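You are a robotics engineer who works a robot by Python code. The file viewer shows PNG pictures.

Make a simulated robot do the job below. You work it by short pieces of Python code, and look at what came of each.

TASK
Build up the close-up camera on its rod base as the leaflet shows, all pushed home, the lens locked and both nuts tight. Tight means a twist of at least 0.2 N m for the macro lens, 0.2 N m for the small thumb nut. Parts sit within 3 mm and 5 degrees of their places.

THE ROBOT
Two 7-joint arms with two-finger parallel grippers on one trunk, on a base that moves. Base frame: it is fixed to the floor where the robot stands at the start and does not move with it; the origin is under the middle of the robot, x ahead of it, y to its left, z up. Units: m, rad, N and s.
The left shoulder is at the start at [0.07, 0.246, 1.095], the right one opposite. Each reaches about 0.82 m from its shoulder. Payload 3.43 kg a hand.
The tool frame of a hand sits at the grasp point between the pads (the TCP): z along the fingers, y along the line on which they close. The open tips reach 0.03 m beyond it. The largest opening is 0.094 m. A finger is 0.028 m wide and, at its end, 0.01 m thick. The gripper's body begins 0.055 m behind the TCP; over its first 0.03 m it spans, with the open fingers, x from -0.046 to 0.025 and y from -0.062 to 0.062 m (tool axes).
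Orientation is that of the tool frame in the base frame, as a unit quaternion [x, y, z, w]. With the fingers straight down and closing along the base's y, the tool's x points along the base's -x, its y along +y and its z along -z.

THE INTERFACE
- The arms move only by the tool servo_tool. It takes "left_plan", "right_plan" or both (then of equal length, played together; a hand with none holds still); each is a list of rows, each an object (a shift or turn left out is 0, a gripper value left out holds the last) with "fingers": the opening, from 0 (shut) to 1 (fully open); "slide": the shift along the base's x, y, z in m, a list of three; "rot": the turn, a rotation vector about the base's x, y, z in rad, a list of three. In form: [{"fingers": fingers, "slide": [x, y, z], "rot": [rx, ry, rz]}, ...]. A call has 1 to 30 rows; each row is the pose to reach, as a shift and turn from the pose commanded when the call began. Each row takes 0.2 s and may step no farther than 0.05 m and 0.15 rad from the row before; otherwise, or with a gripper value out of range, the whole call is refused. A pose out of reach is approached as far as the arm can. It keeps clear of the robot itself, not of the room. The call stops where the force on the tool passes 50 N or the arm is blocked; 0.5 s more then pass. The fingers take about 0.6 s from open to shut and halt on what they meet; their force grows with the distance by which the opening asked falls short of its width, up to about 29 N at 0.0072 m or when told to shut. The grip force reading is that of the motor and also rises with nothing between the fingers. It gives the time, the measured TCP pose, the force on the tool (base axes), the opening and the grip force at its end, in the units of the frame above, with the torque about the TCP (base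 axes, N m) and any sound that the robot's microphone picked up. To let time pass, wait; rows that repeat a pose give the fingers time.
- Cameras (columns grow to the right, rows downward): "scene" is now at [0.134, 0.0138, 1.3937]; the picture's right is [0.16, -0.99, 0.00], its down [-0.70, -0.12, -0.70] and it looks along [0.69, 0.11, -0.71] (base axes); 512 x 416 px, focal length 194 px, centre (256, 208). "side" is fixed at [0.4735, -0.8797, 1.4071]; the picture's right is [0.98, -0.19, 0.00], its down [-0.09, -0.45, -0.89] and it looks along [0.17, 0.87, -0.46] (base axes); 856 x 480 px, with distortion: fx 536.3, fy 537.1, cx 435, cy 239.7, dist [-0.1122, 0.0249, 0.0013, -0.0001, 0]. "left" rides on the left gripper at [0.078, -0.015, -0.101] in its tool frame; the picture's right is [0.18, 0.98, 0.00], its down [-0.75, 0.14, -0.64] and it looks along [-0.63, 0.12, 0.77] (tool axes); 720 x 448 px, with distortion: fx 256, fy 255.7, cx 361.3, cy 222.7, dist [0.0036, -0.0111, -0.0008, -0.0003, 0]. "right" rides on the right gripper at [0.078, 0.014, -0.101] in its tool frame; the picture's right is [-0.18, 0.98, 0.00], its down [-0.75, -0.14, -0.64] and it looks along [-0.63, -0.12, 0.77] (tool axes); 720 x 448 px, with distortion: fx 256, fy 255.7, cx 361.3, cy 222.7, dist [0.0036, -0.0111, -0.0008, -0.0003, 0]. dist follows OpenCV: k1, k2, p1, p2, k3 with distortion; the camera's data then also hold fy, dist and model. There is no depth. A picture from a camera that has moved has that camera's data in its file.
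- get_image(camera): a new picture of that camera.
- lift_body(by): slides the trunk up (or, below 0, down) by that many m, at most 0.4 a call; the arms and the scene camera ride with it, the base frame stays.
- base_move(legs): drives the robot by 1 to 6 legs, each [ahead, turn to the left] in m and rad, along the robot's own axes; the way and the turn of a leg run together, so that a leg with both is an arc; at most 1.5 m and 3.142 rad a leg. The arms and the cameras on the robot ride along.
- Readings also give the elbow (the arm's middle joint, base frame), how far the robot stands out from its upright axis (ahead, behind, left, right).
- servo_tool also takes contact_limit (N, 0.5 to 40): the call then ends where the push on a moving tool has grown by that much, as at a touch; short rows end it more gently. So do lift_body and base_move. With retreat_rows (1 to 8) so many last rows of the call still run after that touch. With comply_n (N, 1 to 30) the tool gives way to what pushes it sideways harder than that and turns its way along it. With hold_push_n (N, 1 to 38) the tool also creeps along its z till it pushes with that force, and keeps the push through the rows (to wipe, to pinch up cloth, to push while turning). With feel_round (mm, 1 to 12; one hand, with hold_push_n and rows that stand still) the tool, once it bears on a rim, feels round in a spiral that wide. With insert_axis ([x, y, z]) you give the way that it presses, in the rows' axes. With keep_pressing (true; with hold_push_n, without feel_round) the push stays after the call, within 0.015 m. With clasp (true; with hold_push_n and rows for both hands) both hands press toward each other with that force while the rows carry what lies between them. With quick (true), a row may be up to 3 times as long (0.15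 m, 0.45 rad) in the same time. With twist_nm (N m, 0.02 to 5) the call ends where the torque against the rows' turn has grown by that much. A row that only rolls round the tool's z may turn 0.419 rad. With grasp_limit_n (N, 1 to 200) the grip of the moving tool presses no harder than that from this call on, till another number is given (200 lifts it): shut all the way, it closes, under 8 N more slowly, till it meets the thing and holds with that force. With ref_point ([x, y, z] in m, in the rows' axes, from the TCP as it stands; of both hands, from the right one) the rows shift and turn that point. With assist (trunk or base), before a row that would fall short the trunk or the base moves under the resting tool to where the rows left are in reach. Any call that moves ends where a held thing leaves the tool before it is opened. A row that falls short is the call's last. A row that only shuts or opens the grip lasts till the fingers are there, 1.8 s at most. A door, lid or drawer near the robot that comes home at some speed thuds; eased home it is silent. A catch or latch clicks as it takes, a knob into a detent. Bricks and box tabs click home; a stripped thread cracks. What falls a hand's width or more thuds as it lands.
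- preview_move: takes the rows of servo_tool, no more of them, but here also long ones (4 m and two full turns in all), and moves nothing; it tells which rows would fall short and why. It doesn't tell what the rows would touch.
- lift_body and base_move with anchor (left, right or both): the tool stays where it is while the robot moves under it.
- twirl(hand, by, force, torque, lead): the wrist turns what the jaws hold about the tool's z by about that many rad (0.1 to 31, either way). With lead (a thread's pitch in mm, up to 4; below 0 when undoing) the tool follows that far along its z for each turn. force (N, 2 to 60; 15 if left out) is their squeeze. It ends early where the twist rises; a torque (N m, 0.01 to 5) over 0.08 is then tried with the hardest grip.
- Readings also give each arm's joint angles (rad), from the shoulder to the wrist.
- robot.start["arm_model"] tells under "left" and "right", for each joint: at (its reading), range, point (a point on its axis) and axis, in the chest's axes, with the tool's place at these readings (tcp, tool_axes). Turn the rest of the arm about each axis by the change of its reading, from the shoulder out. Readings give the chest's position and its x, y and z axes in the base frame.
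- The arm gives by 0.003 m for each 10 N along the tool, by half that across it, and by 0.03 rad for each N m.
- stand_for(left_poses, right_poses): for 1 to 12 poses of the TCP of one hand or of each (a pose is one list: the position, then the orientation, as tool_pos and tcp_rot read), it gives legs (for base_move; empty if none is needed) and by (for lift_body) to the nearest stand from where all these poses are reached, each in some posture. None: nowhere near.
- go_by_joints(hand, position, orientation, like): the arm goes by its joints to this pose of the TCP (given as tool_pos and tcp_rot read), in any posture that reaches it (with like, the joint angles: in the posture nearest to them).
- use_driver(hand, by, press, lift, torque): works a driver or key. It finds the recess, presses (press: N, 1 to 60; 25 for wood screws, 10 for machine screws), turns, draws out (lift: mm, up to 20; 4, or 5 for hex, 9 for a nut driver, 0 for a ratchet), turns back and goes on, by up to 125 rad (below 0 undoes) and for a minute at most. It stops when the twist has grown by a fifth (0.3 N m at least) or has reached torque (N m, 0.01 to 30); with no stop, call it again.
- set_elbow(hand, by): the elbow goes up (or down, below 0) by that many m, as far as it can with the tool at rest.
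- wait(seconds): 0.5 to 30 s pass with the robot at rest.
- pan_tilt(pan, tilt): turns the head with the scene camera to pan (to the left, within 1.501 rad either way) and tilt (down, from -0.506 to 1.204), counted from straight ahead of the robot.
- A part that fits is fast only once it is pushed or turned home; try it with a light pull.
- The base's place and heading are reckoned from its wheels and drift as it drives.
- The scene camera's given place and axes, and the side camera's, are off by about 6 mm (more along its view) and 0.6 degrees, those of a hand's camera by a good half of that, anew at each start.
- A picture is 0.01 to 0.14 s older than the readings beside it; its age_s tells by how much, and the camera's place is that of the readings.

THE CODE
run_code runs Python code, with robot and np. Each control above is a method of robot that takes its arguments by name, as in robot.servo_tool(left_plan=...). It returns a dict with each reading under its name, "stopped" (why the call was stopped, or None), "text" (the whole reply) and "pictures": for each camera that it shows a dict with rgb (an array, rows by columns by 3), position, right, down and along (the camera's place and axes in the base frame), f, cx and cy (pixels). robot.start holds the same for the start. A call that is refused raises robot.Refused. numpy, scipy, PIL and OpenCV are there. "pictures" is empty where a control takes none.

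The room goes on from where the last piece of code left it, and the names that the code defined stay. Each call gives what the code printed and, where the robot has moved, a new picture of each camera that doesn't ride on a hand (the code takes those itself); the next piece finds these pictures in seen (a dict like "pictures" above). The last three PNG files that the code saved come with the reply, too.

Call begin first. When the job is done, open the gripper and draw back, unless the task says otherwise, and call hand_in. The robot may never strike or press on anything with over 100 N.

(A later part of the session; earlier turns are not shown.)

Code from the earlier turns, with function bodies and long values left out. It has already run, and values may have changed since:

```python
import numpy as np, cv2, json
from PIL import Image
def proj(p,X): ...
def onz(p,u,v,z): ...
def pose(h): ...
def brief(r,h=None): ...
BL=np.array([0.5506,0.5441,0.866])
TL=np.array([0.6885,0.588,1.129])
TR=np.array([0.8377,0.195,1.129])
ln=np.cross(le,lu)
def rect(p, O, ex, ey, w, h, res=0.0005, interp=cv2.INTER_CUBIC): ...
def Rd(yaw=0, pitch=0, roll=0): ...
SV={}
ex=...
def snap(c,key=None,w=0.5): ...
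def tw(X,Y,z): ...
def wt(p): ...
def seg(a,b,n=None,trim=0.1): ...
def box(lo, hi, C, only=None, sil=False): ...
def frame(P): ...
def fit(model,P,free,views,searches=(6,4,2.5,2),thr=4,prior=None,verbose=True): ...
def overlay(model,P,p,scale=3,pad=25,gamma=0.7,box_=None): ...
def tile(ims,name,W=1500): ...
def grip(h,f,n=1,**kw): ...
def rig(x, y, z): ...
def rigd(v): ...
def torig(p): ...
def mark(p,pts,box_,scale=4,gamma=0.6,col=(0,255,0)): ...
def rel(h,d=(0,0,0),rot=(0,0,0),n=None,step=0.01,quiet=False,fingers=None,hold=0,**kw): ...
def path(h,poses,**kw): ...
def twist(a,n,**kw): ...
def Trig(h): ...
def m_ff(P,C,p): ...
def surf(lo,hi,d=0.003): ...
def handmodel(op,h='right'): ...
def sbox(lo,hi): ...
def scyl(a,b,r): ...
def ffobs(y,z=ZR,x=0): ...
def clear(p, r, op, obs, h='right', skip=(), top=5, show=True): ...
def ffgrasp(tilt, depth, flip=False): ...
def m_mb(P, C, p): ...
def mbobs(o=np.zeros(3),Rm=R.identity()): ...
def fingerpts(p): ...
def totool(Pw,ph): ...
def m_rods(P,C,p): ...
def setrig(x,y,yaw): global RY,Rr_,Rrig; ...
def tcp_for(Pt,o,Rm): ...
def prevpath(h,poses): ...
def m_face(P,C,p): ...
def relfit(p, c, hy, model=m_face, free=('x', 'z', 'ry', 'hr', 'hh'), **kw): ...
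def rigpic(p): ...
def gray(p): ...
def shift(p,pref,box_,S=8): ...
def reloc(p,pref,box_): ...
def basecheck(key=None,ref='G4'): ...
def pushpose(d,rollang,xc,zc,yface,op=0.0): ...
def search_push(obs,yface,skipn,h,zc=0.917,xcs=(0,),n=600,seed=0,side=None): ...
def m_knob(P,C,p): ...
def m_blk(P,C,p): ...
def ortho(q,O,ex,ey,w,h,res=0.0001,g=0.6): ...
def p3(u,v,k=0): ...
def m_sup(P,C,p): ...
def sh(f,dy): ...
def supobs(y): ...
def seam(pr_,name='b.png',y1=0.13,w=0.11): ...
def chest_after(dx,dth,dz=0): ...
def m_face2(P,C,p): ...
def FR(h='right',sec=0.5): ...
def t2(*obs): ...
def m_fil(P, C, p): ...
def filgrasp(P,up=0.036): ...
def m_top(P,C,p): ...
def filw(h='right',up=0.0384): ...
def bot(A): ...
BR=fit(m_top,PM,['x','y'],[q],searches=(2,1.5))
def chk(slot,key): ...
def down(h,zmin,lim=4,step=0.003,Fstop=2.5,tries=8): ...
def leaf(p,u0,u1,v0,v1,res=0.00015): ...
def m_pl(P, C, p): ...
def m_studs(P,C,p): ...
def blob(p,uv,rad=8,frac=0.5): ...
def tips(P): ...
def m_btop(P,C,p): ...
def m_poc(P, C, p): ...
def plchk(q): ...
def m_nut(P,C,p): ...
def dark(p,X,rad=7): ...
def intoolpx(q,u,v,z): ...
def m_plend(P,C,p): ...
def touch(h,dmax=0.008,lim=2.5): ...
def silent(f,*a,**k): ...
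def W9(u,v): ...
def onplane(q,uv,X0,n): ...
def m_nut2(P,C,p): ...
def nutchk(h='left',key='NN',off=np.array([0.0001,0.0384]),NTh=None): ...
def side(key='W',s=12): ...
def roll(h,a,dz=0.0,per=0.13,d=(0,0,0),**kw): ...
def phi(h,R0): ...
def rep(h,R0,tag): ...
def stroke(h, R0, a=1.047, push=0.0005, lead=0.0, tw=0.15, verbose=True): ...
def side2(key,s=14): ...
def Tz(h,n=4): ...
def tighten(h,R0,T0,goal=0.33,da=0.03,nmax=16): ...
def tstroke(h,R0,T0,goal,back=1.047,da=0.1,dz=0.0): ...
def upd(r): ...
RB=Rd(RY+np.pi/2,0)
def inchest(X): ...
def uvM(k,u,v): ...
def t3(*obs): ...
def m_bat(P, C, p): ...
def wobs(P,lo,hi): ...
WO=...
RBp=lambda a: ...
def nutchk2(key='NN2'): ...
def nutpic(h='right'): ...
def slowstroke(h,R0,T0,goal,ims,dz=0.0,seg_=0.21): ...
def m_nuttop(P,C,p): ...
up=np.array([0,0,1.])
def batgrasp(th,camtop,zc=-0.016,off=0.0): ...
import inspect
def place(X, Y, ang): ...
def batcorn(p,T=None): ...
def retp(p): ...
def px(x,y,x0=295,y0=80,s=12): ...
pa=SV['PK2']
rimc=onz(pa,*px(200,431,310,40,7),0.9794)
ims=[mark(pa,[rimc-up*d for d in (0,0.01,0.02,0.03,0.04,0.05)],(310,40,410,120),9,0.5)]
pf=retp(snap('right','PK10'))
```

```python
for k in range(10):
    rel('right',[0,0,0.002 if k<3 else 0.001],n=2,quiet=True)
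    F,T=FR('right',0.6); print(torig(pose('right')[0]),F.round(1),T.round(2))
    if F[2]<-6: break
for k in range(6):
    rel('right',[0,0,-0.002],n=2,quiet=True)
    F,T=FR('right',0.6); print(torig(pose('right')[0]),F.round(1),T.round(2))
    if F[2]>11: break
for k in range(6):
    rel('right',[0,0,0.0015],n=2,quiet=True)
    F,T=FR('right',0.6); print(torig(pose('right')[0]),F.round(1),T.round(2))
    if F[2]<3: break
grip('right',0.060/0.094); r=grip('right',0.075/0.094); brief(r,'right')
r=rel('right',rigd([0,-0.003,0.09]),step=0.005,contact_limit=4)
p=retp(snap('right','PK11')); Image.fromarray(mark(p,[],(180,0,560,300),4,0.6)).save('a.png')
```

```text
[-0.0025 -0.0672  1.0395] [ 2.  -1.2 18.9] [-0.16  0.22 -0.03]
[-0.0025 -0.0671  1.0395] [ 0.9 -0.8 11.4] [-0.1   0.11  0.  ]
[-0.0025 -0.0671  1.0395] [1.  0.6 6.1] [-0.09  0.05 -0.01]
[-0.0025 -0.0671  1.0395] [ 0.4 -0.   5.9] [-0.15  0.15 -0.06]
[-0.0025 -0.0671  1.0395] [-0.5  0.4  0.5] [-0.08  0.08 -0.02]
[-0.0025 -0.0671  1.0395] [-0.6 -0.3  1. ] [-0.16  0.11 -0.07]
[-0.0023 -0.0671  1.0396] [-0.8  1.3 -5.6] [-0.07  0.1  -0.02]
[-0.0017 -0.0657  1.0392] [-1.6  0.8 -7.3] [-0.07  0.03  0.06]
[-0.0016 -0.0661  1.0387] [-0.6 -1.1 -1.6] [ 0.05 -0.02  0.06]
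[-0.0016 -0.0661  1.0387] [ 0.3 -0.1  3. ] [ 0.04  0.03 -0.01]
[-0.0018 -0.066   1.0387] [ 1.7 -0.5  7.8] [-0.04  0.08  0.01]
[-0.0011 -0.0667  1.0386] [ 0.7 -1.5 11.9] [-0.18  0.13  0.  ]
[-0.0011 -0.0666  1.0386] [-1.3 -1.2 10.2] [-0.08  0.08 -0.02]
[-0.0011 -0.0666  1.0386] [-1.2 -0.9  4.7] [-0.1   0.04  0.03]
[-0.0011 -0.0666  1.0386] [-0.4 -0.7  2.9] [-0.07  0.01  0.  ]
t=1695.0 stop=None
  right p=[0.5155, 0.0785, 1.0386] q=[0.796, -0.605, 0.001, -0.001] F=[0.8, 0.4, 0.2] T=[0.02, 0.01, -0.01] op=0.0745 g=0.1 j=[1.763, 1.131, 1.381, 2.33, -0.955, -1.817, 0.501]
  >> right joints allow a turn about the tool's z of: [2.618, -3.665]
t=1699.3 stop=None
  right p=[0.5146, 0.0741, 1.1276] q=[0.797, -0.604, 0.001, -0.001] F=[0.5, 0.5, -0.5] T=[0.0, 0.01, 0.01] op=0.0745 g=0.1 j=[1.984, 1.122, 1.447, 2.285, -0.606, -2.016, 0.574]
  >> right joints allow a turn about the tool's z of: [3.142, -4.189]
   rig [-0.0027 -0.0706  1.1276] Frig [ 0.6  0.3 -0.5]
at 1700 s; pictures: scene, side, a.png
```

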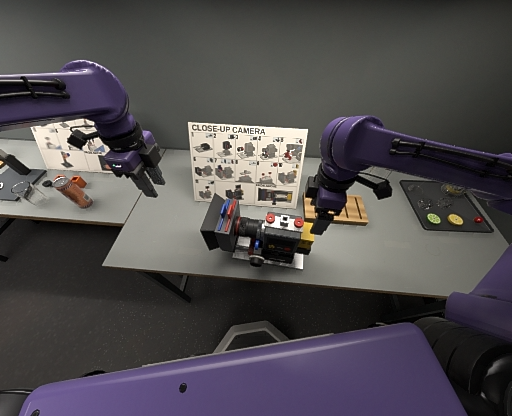

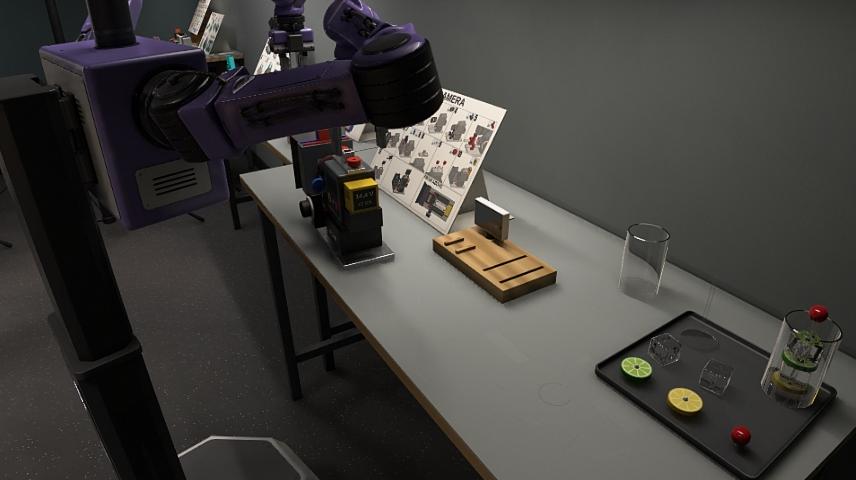

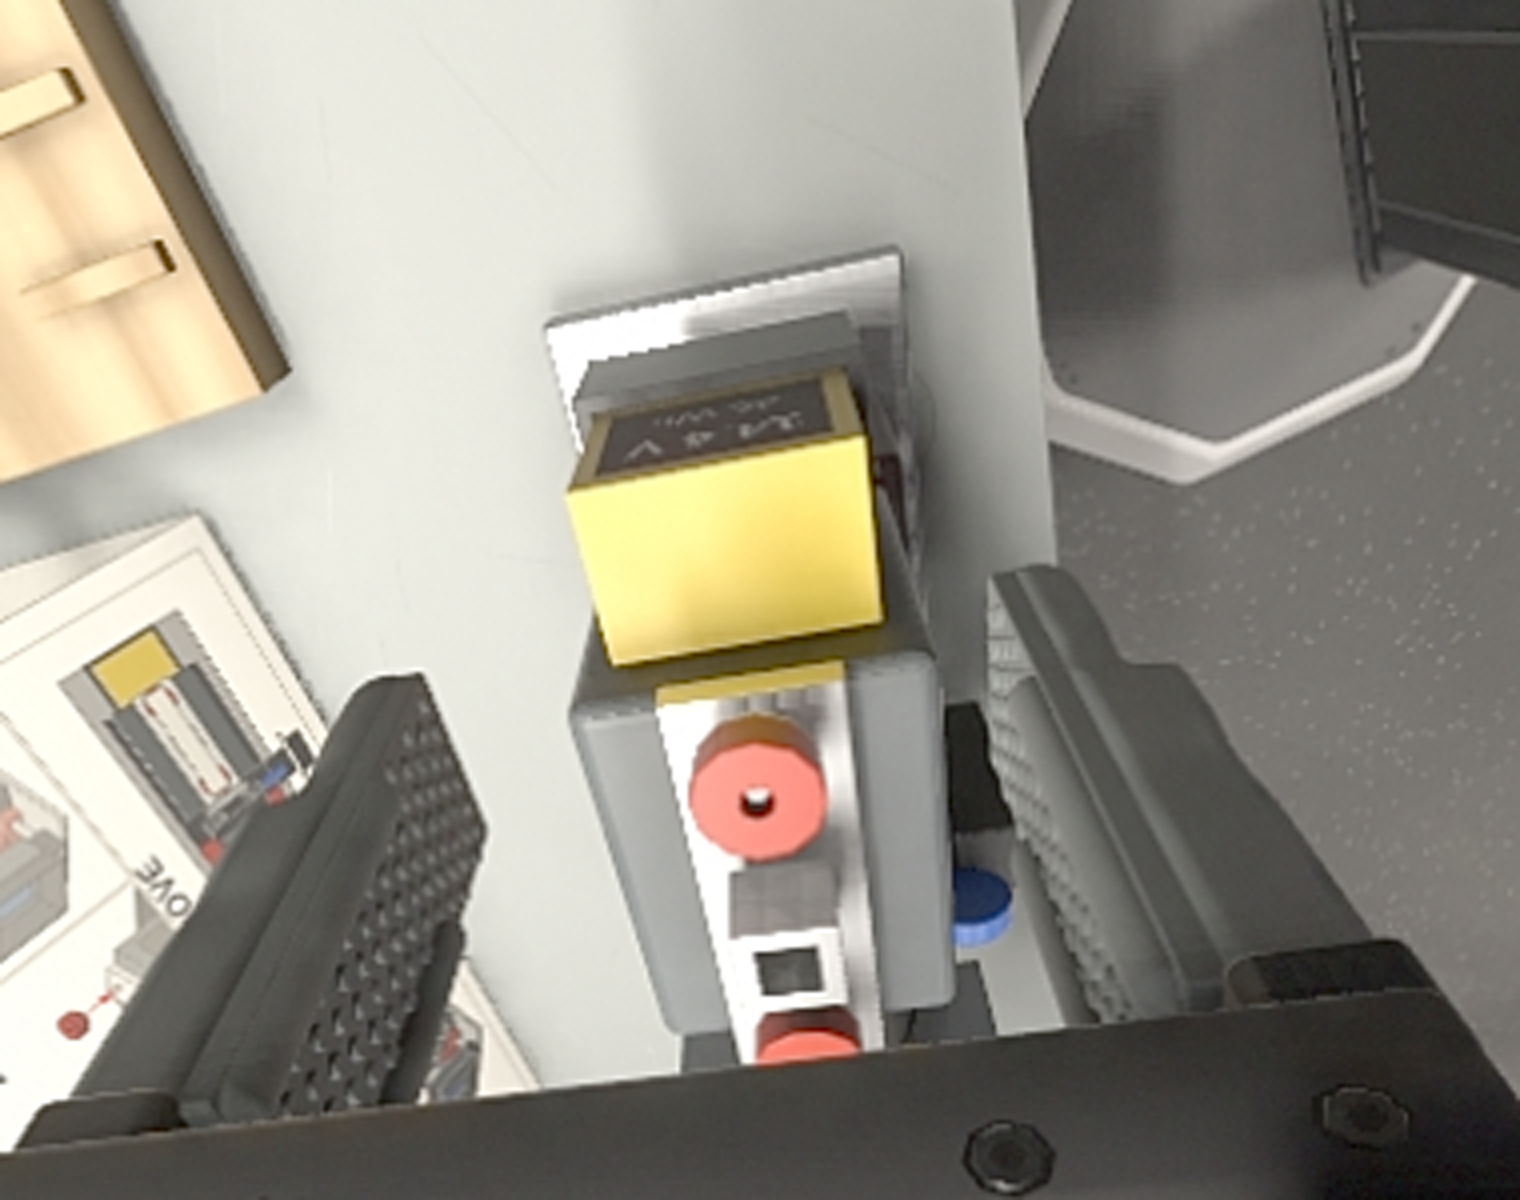

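```python
path('right',[(rig(0,-0.07,1.16),RB),(rig(0,-0.0,1.16),RB)],step=0.02)
s1=retp(snap('right','SK1'))
path('right',[(rig(0,0.0,1.135),RB)],step=0.01)
s2=retp(snap('right','SK2'))
def m_sock(P,C,p):
    L=[]
    for a in (P['q'],P['k']):
        c=[[-a,-a,0],[a,-a,0],[a,a,0],[-a,a,0]]
        for i in range(4): L+=[seg(c[i],c[(i+1)%4],n=8,trim=0.12)+(np.ones(8,bool),)]
    return L
c_=rig(-0.002,0.004,1.076); PS=dict(x=c_[0],y=c_[1],z=c_[2],yaw=0.249,rx=0,ry=0,q=0.0106,k=0.0067)
ims=[]
for p in (SV['PK11'],s1,s2):
    u,v=proj(p,[c_])[0].astype(int); ims.append(overlay(m_sock,PS,p,scale=7,box_=(u-40,v-40,u+40,v+40),gamma=1))
tile(ims,'a.png',1800)
```

```text
t=1702.1 stop=None
  right p=[0.4971, 0.1436, 1.159] q=[0.799, -0.601, -0.004, 0.004] F=[0.3, 0.1, -0.3] T=[0.01, -0.03, -0.04] op=0.0745 g=0.1 j=[2.039, 0.841, 1.466, 2.1, -0.515, -1.988, 0.644]
  >> right joints allow a turn about the tool's z of: [3.316, -4.363]
   elbow [0.5599, -0.1835, 1.3221] rig [-0.0004  0.001   1.159 ]
t=1703.8 stop=None
  right p=[0.4975, 0.1417, 1.1345] q=[0.797, -0.604, 0.001, 0.001] F=[-1.8, 0.3, 0.5] T=[0.0, -0.02, 0.0] op=0.0745 g=0.1 j=[1.969, 0.853, 1.461, 2.138, -0.614, -1.948, 0.649]
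  >> right joints allow a turn about the tool's z of: [3.316, -4.363]
   elbow [0.5637, -0.1851, 1.308] rig [-0.0006 -0.0009  1.1345]
at 1704 s; pictures: scene, side, a.png
```

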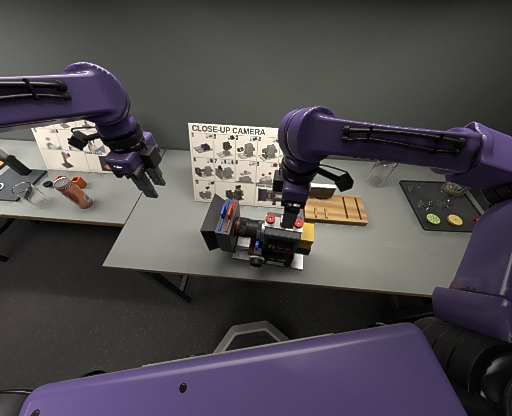

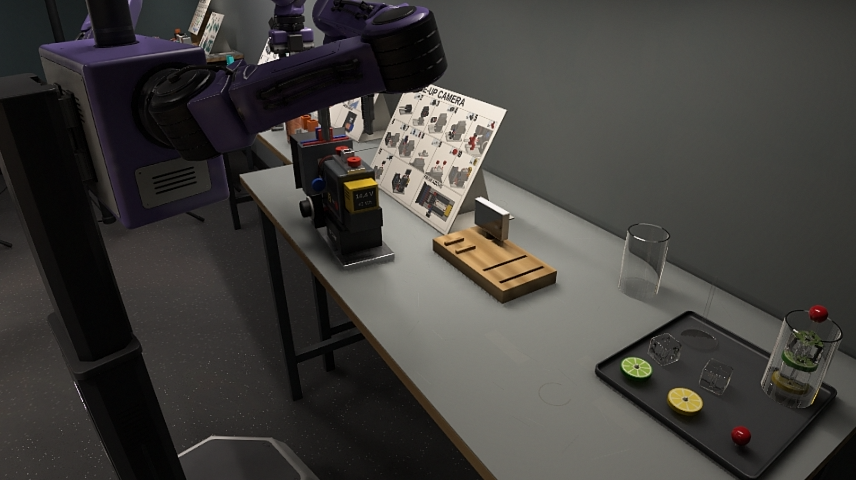

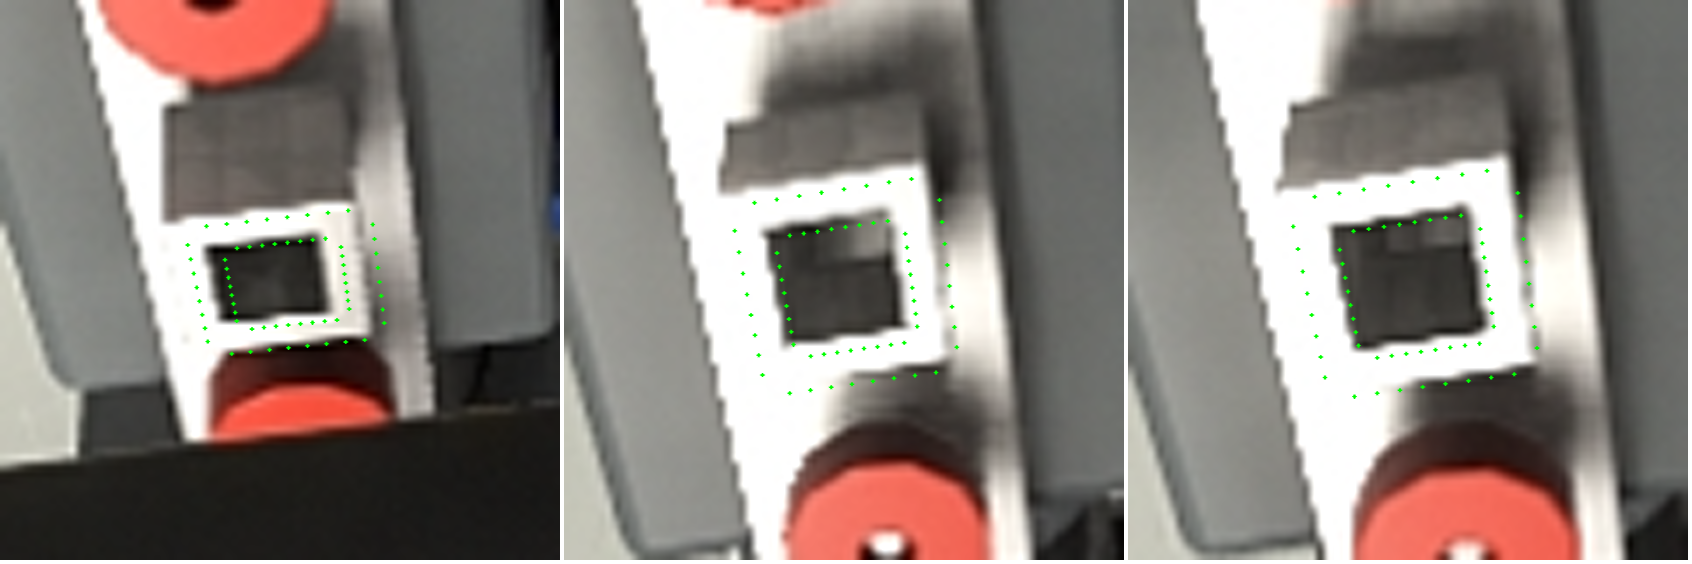

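```python
c_=rig(-0.001,0.003,1.076); PS.update(x=c_[0],y=c_[1])
PS1=fit(m_sock,PS,['x','y','z','yaw','q','k'],[SV['PK11'],s1,s2],searches=(3,2,1.5)); print(torig(frame(PS1)[0]))
for p in (SV['PK11'],s1,s2):
    Q=fit(m_sock,PS1,['x','y','yaw'],[p],searches=(2,1.5)); print(torig(frame(Q)[0]),torig(frame(Q)[0]-p['tp']+rig(0,0,0)))
def m_mon(P,C,p):
    # origin: centre of the top face; y along the length
    return box([-P['a'],-P['b'],-P['h']],[P['a'],P['b'],0],C)
cm=tw(0.759,-0.186,0.964); PMn=dict(x=cm[0],y=cm[1],z=cm[2],yaw=0.363,rx=0,ry=0,a=0.009,b=0.047,h=0.06)
RMo=Rd(0.363+np.pi/2,0)
for pt in (tw(0.70,-0.19,1.12),tw(0.70,-0.19,1.03),tw(0.759,-0.186,1.03),tw(0.759,-0.186,0.97)): clear(pt,RMo,0.05,WO,top=4)
path('right',[(rig(0,0,1.17),RB),(rig(0.03,-0.12,1.17),RB),(tw(0.69,-0.19,1.14),RMo),(tw(0.69,-0.19,1.03),RMo)],step=0.02,fingers=0.6)
m1=retp(snap('right','MN1'))
Image.fromarray(overlay(m_mon,PMn,m1,scale=2,box_=(0,0,720,448))).save('a.png')
```

```text
n [24, 53, 54] mad 0.24 x=0.4960(0.1) y=0.1451(0.2) z=1.0762(0.3) yaw=0.2516(10.4) q=0.0108(0.1) k=0.0065(0.1)
[-0.001   0.0028  1.0762]
n [23] mad 0.15 x=0.4971(0.2) y=0.1453(0.2) yaw=0.2473(32.7)
[0.     0.0026 1.0762] [ 0.0006  0.0734 -0.0509]
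n [53] mad 0.18 x=0.4963(0.1) y=0.1450(0.1) yaw=0.2462(14.0)
[-0.0009  0.0026  1.0762] [-0.0002  0.002  -0.0825]
n [54] mad 0.21 x=0.4958(0.1) y=0.1453(0.1) yaw=0.2465(13.1)
[-0.0013  0.0029  1.0762] [-0.0007  0.004  -0.0595]
   body/leaf 62.2, fingerM/leaf 80.1, fingerP/leaf 85.4, fingerM/mon 124.6
   fingerM/mon 36.3, body/leaf 47.6, wrist/leaf 57.4, fingerM/leaf 80.1
   fingerP/mon 36.6, fingerM/mon 36.6, body/leaf 43.6, wrist/leaf 54.1
   fingerP/mon 13.7, fingerM/mon 13.7, body/leaf 43.6, wrist/leaf 45.0
t=1711.0 stop=None
  right p=[0.7137, 0.0526, 1.0305] q=[0.823, -0.567, 0.004, -0.001] F=[-0.5, 0.7, -0.1] T=[-0.01, 0.0, 0.0] op=0.0567 g=0.1 j=[1.62, 1.098, 1.489, 1.696, -0.976, -1.852, -0.164]
  >> right joints allow a turn about the tool's z of: [3.316, -2.967]
   elbow [0.5572, -0.244, 1.2336] rig [ 0.1829 -0.146   1.0305]
at 1712 s; pictures: scene, side, a.png
```

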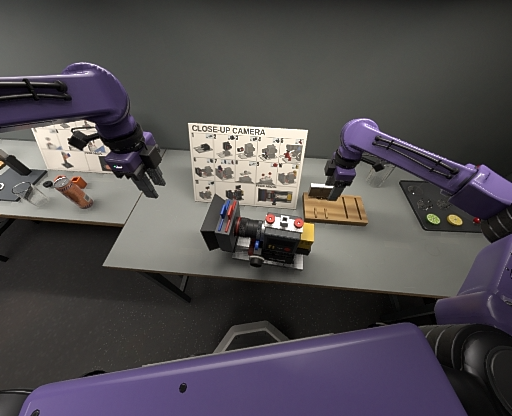

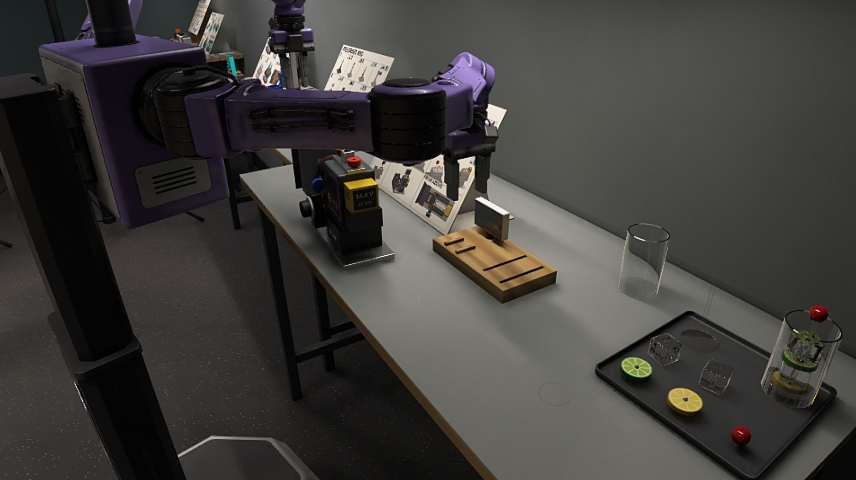

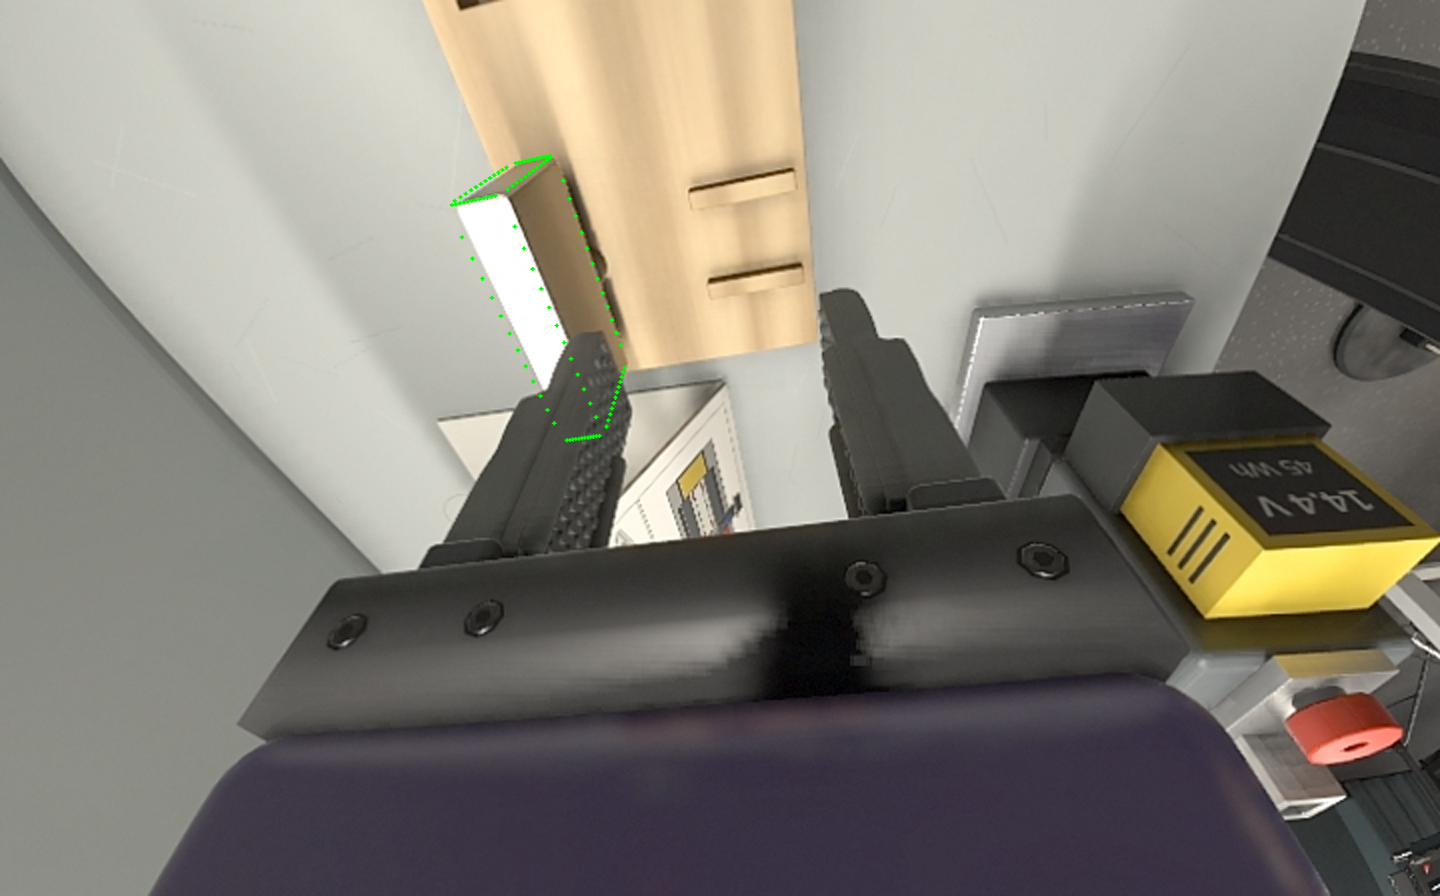

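```python
path('right',[(tw(0.66,-0.165,1.03),RMo)],step=0.02)
m2=retp(snap('right','MN2'))
path('right',[(tw(0.755,-0.18,1.03),RMo)],step=0.02)
m3=retp(snap('right','MN3'))
cm=tw(0.755,-0.186,0.962); PMn.update(x=cm[0],y=cm[1],z=cm[2],a=0.010)
PM1=fit(m_mon,PMn,['x','y','z','yaw','a','b','h'],[m1,m2,m3,SV['PK1'],retp(SV['BG5'])],searches=(5,3,2,1.5)); print(wt(frame(PM1)[0]))
tile([overlay(m_mon,PM1,p,scale=4,pad=15) for p in (m1,m2,m3,SV['PK1'],SV['BG5'])],'a.png',1900)
```

```text
t=1712.5 stop=None
  right p=[0.6774, 0.0624, 1.0295] q=[0.823, -0.569, 0.001, -0.002] F=[1.0, -0.5, 0.1] T=[-0.03, 0.0, 0.0] op=0.0567 g=0.0 j=[1.641, 1.115, 1.463, 1.822, -0.976, -1.834, -0.065]
  >> right joints allow a turn about the tool's z of: [3.142, -2.967]
   elbow [0.5568, -0.2493, 1.2376] rig [ 0.1507 -0.1266  1.0295]
t=1714.6 stop=None
  right p=[0.7716, 0.085, 1.0296] q=[0.823, -0.568, -0.002, 0.001] F=[-0.5, -0.6, 0.0] T=[0.04, -0.01, 0.02] op=0.0567 g=0.0 j=[1.628, 0.894, 1.468, 1.347, -0.939, -1.841, -0.318]
  >> right joints allow a turn about the tool's z of: [3.491, -2.793]
   elbow [0.5736, -0.1874, 1.2347] rig [ 0.2474 -0.1307  1.0296]
n [64, 62, 58, 78, 77] mad 0.31 x=0.7748(0.1) y=0.0773(0.1) z=0.9630(0.2) yaw=0.3463(2.5) a=0.0107(0.1) b=0.0473(0.1) h=0.0598(0.2)
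[ 0.7562 -0.1855  0.963 ]
at 1715 s; pictures: scene, side, a.png
```

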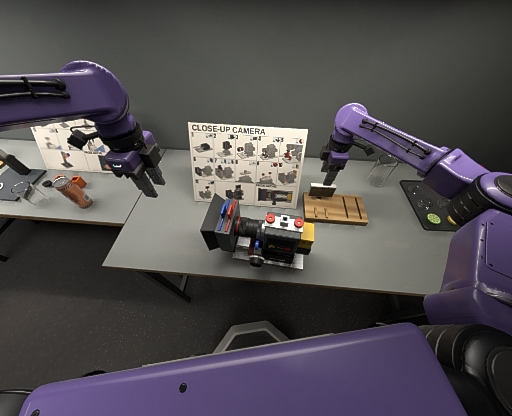

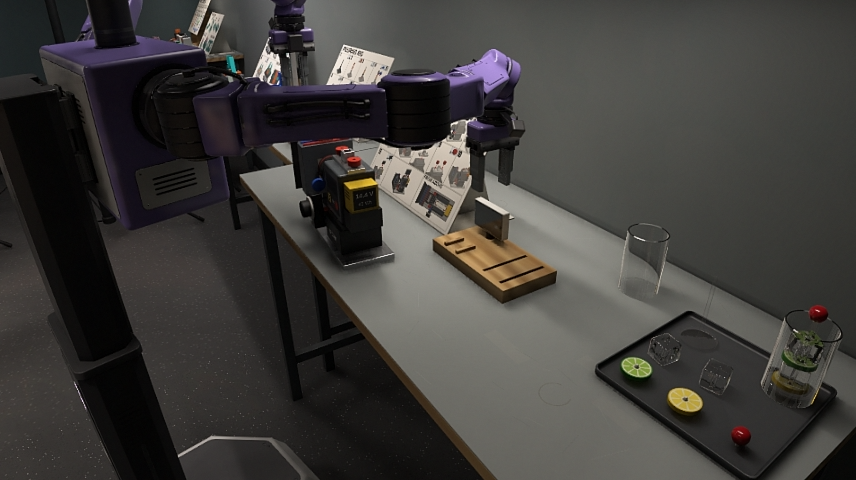

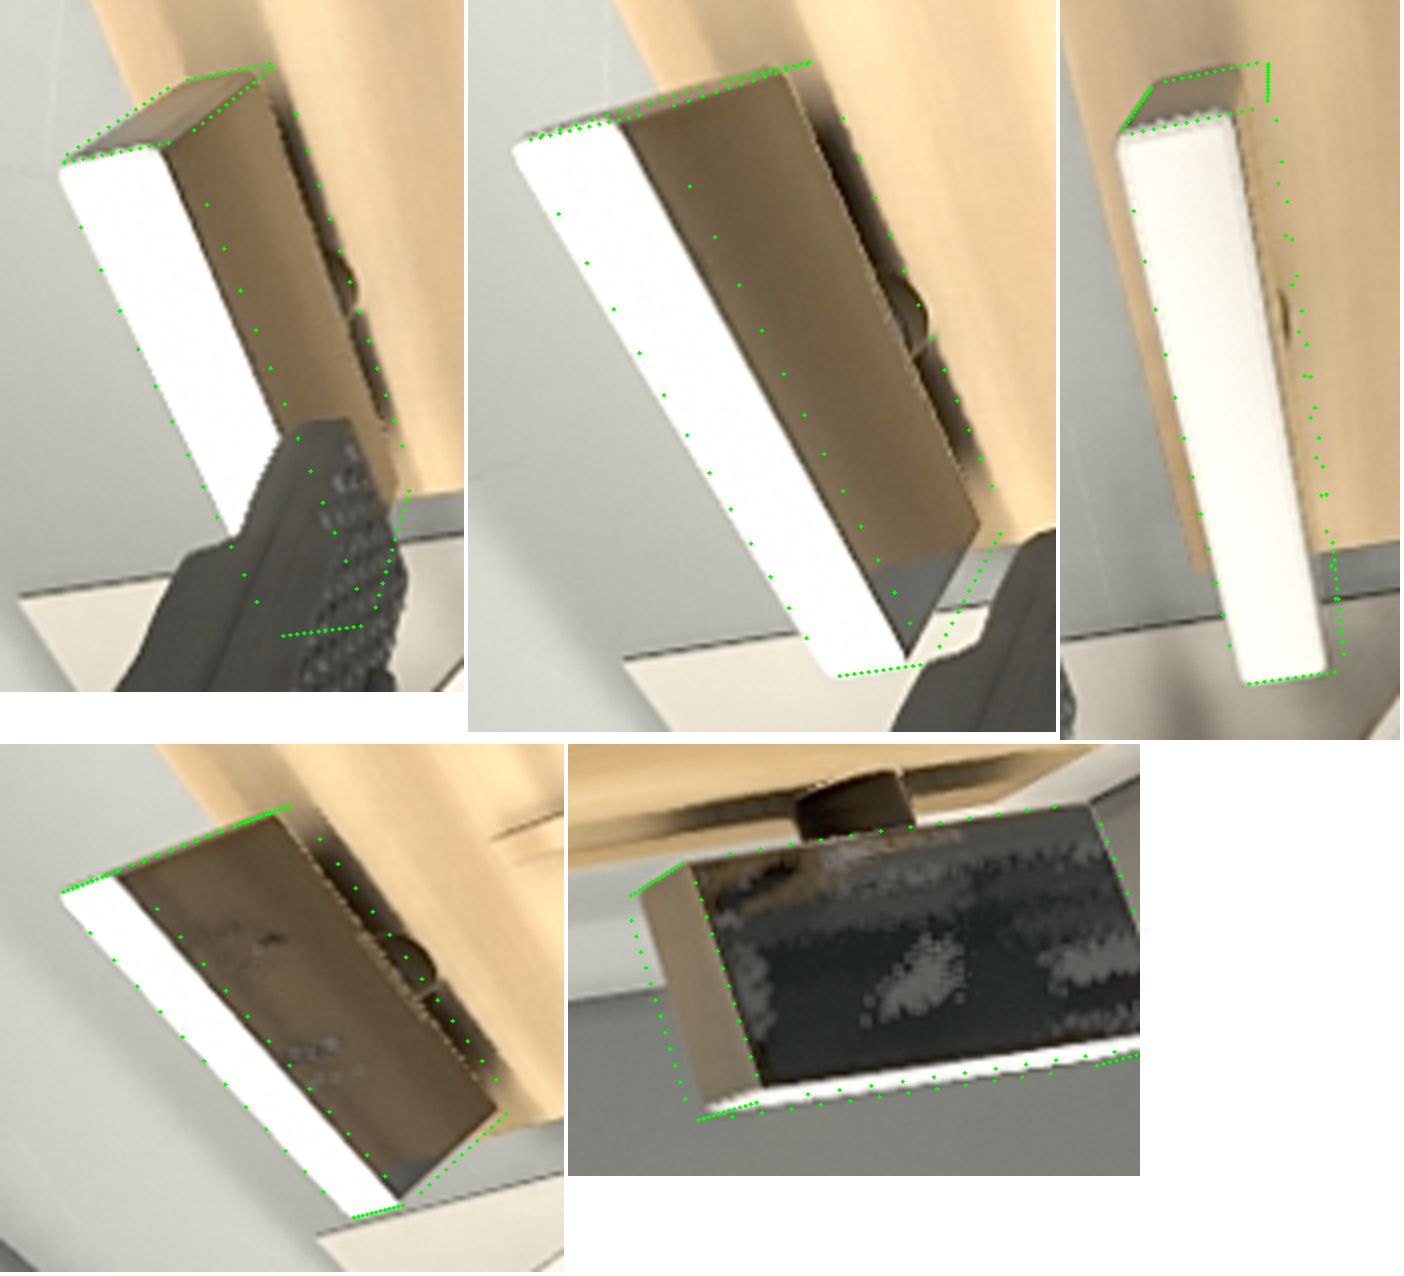

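```python
cm=tw(0.7588,-0.1853,0.9625); PMn.update(x=cm[0],y=cm[1],z=cm[2],a=0.009,b=0.046,h=0.058,yaw=0.35)
PM1=fit(m_mon,PMn,['x','y','z','yaw','a','b','h'],[m1,m2,m3,SV['PK1']],searches=(2.5,2,1.5)); print(wt(frame(PM1)[0]))
PM3=fit(m_mon,PM1,['x','y','yaw'],[m3],searches=(2,1.5)); print(wt(frame(PM3)[0]))
tile([overlay(m_mon,PM1,p,scale=4,pad=15) for p in (m1,m2,m3,SV['PK1'],SV['BG5'])],'a.png',1900)
```

```text
n [70, 80, 98, 108] mad 0.37 x=0.7770(0.1) y=0.0784(0.1) z=0.9625(0.2) yaw=0.3394(1.9) a=0.0085(0.1) b=0.0473(0.1) h=0.0581(0.3)
[ 0.7587 -0.1853  0.9625]
n [102] mad 0.29 x=0.7770(0.1) y=0.0778(0.1) yaw=0.3445(2.3)
[ 0.7585 -0.1858  0.9625]
at 1715 s; pictures: a.png
```

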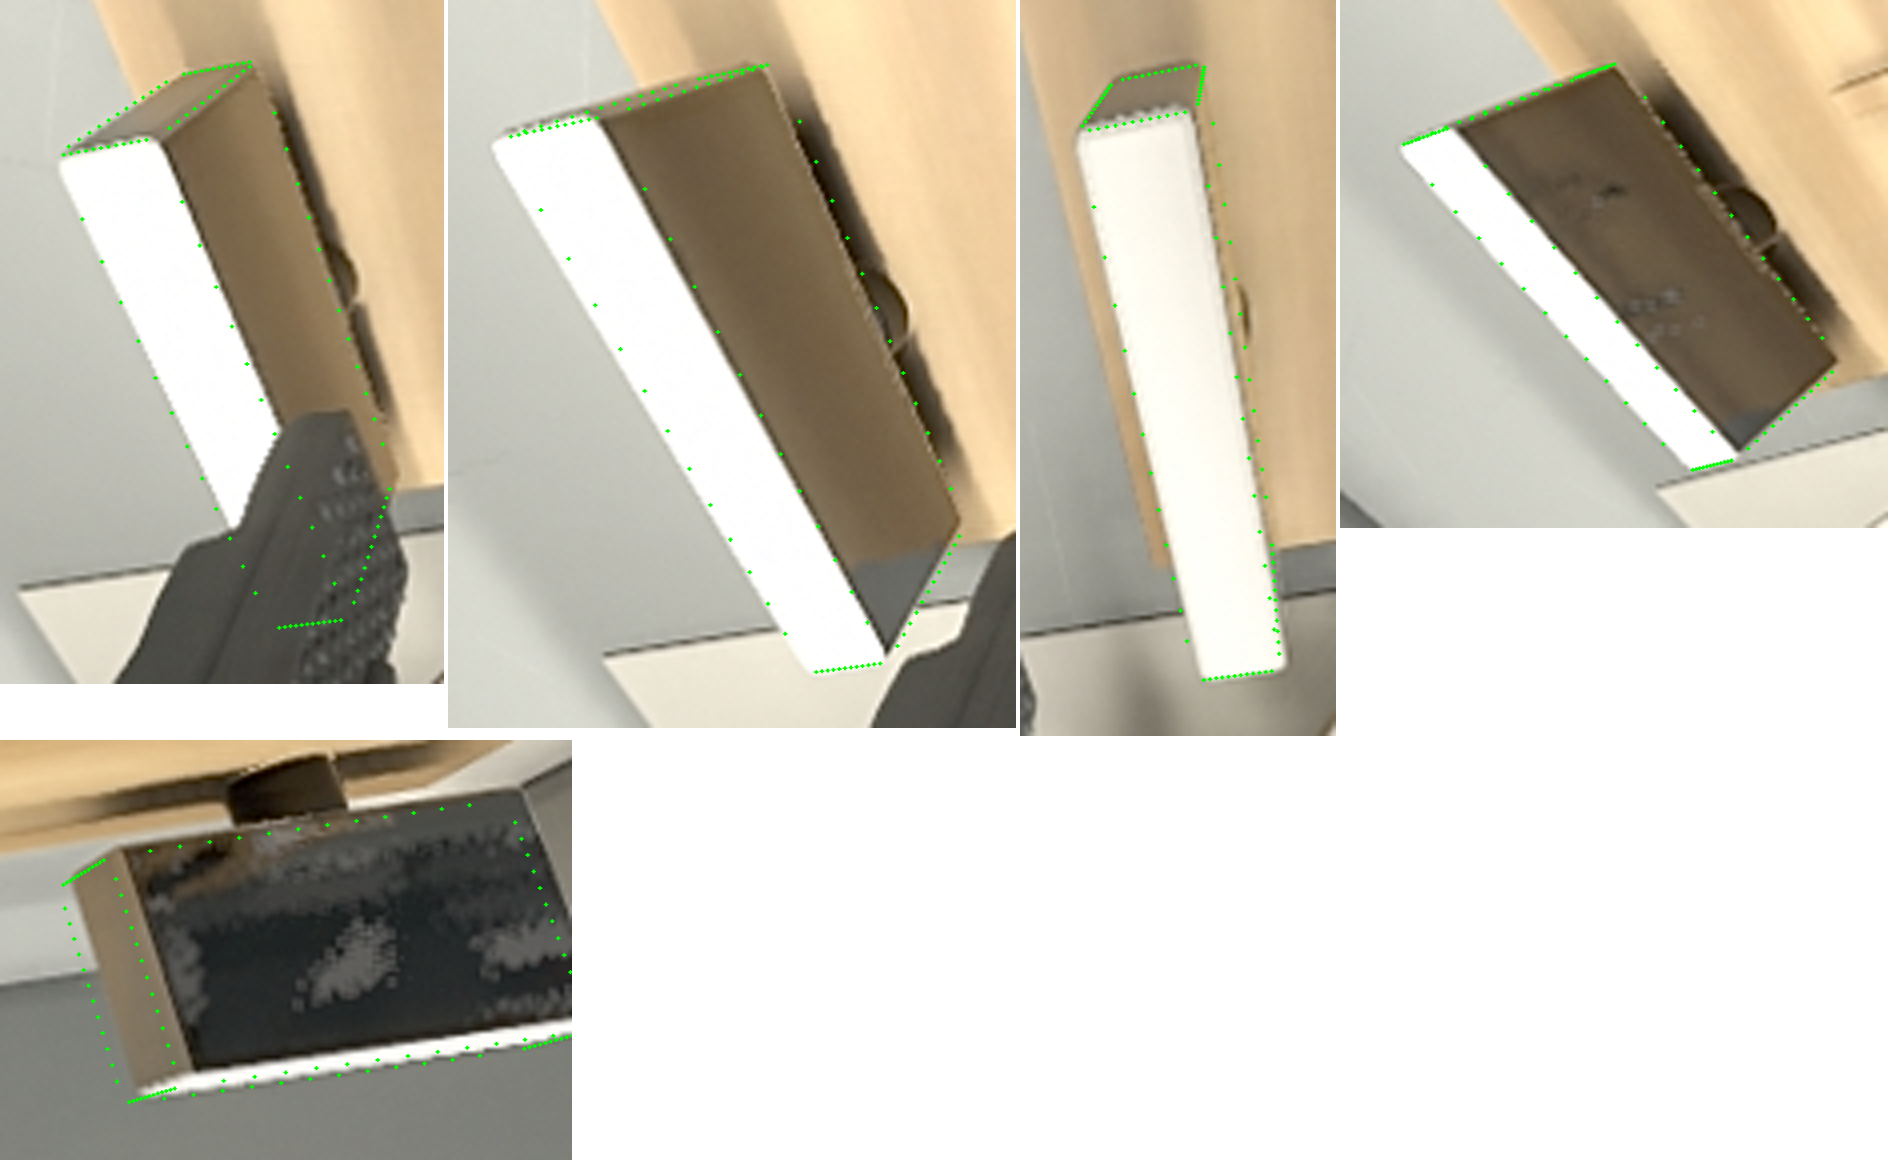

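```python
def m_montop(P,C,p):
    a,b=P['a'],P['b']; one=lambda n:(np.ones(n,bool),)
    return [seg([-a,-b,0],[-a,b,0],n=24,trim=0.06)+one(24),seg([a,-b,0],[a,b,0],n=24,trim=0.06)+one(24),seg([-a,b,0],[a,b,0],n=8,trim=0.2)+one(8),seg([-a,-b,0],[a,-b,0],n=8,trim=0.2)+one(8)]
Q=dict(PM3); Q.update(yaw=0.365)
for p in (m3,m2):
    Q1=fit(m_montop,Q,['x','y','yaw','a','b'],[p],searches=(3,2,1.5)); print(wt(frame(Q1)[0]))
print(list(SV.keys()))
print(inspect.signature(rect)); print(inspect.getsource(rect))
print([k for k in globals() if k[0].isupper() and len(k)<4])
```

```text
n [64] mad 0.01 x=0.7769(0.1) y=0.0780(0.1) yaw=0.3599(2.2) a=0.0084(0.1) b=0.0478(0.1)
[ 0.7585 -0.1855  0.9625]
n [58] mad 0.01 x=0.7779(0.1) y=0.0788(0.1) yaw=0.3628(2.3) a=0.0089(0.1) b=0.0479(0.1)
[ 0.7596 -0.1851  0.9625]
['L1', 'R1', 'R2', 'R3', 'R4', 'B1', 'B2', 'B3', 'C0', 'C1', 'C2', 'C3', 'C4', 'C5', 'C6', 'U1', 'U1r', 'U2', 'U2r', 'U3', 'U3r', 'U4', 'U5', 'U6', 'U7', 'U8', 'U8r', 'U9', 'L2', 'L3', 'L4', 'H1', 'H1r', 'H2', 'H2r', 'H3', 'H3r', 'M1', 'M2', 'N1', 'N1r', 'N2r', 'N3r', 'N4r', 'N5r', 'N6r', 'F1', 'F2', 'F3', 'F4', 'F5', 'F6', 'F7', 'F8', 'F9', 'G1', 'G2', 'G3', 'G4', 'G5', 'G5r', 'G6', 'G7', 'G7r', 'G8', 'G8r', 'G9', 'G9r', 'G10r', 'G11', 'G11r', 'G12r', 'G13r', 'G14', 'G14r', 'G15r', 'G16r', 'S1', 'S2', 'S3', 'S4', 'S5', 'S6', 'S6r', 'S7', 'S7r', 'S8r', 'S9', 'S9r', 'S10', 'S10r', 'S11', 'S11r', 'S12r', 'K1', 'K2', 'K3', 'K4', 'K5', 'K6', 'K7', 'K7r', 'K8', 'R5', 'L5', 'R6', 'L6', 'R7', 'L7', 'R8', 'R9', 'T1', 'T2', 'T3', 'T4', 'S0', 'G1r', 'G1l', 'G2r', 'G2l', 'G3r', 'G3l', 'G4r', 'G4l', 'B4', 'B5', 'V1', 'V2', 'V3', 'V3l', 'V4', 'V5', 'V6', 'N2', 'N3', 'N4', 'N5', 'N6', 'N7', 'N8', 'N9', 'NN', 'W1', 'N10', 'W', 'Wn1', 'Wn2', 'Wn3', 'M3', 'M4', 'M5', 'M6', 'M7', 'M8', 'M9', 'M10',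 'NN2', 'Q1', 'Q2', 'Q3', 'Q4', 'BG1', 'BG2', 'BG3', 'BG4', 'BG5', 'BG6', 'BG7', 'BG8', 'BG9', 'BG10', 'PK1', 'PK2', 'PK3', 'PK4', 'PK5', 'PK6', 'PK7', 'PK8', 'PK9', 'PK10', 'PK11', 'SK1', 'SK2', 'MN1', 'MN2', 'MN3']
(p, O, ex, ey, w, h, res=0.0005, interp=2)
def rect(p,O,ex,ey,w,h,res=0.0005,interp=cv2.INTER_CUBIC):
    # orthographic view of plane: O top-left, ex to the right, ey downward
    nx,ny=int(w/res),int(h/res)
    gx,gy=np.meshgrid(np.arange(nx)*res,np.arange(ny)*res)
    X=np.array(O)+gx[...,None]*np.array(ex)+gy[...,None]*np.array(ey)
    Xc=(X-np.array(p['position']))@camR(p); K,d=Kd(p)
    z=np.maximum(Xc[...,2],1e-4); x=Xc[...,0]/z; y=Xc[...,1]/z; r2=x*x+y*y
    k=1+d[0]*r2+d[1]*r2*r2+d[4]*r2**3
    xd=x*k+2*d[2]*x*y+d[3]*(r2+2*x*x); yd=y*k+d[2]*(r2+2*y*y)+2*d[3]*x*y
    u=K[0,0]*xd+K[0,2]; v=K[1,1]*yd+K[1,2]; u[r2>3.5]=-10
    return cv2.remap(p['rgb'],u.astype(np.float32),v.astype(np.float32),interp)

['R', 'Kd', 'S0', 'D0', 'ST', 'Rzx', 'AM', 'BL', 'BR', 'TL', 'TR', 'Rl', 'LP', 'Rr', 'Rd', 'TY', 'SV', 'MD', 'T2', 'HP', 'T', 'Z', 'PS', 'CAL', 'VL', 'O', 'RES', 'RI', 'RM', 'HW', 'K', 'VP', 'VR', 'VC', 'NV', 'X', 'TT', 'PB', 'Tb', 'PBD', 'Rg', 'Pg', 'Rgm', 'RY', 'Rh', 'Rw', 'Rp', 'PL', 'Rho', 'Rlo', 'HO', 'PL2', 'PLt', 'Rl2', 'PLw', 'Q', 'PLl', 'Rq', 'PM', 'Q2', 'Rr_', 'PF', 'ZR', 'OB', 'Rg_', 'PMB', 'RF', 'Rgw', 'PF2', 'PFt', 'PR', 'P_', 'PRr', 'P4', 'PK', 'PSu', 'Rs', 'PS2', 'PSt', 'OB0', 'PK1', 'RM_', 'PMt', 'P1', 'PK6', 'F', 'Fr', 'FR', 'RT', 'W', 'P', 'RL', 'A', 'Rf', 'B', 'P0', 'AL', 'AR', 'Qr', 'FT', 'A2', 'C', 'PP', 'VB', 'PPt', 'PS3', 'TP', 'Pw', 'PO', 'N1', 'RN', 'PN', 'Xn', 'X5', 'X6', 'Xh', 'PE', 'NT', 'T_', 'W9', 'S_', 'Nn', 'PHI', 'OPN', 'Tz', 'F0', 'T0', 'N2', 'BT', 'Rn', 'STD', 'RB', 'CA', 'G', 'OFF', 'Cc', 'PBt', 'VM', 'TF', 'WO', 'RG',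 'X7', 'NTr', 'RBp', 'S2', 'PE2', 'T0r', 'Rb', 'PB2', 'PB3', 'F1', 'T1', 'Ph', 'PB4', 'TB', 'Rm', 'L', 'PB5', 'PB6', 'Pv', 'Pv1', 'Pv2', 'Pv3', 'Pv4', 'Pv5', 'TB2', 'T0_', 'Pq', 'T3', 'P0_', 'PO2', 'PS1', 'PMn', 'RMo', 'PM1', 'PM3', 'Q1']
at 1715 s; pictures: none, as the robot has not moved
```

```python
print(BL,BR,TL,TR)
ex=(BR-BL); Wd=np.linalg.norm(ex); ex/=Wd; ey=(BL-TL); Hd=np.linalg.norm(ey); ey/=Hd; print(Wd,Hd)
best=[]
for k,p in SV.items():
    try:
        sc=[]
        for fx in (0.2,0.5,0.8):
            c=TL+ex*Wd*fx+ey*Hd*0.85; d=c-np.array(p['position']); 
            uv=proj(p,[c])[0]; 
            ok=d@np.array(p['along'])>0.05 and 10<uv[0]<710 and 10<uv[1]<270
            sc.append(abs(d@ln)/np.linalg.norm(d)**2*ok)
        best.append((k,np.round(sc,1)))
    except Exception as e: pass
for i in range(3): print([(k,s[i]) for k,s in sorted(best,key=lambda t:-t[1][i])[:5]])
```

```text
[0.5506 0.5441 0.866 ] {'x': np.float64(0.45940701501597003), 'y': np.float64(0.2794463909980945), 'z': np.float64(0.9095259611260478), 'yaw': np.float64(0.2769334393091384), 'w': np.float64(0.05882010249624911), 'z0': np.float64(0.028108555166642887), 'z1': np.float64(0.14140244297004062), 'd': np.float64(0.03979476868000113), 'win': np.float64(0.025337890464669912), 's1': np.float64(0.009649915159759841), 's2': np.float64(0.028740159336029508), 'sw': np.float64(0.05309600978235427), 'st': np.float64(0.0031819582409871264), 'hw': np.float64(0.0661798409404928), 'hy': np.float64(0.07419614901119707), 'hz': np.float64(0.15160303133476424), 'rx': np.float64(-0.00144260940764896), 'ry': np.float64(-0.008659336293648488)} [0.6885 0.588  1.129 ] [0.8377 0.195  1.129 ]
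Traceback (most recent call last):
  File "code241", line 2, in <module>
    ex=(BR-BL); Wd=np.linalg.norm(ex); ex/=Wd; ey=(BL-TL); Hd=np.linalg.norm(ey); ey/=Hd; print(Wd,Hd)
        ~~^~~
TypeError: unsupported operand type(s) for -: 'dict' and 'float'
at 1715 s; pictures: none, as the robot has not moved
```

```python
ex=(TR-TL); Wd=np.linalg.norm(ex); ex=ex/Wd; ey=(BL-TL); Hd=np.linalg.norm(ey); ey=ey/Hd; print(Wd,Hd)
best=[]
for k,p in SV.items():
    try:
        sc=[]
        for fx in (0.15,0.45,0.8):
            c=TL+ex*Wd*fx+ey*Hd*0.85; d=c-np.array(p['position']); 
            uv=proj(p,[c])[0]; 
            ok=d@np.array(p['along'])>0.05 and 10<uv[0]<710 and 10<uv[1]<270
            sc.append(abs(d@ln)/np.linalg.norm(d)**2*ok)
        best.append((k,np.round(sc,1)))
    except Exception as e: pass
ims=[]
for i,(f0,f1) in enumerate(((0,0.4),(0.25,0.65),(0.55,1.0))):
    b=sorted(best,key=lambda t:-t[1][i])[:5]; print([(k,s[i]) for k,s in b])
    for k,s in b[:2]:
        ims.append(rect(SV[k],TL+ex*Wd*f0+ey*Hd*0.66,ex,ey,Wd*(f1-f0),Hd*0.34,res=0.00022))
tile(ims,'a.png',1900)
```

```text
0.42036845742752865 0.30018764131789305
[('N3', np.float64(3.6)), ('N4', np.float64(3.5)), ('N5', np.float64(3.5)), ('N7', np.float64(3.4)), ('N2', np.float64(3.1))]
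[('S9', np.float64(3.6)), ('G2', np.float64(2.8)), ('G3', np.float64(2.7)), ('G7r', np.float64(2.5)), ('G8r', np.float64(2.5))]
[('N1r', np.float64(3.1)), ('N2r', np.float64(3.1)), ('N3r', np.float64(3.1)), ('N4r', np.float64(3.1)), ('N5r', np.float64(3.1))]
at 1715 s; pictures: a.png
```

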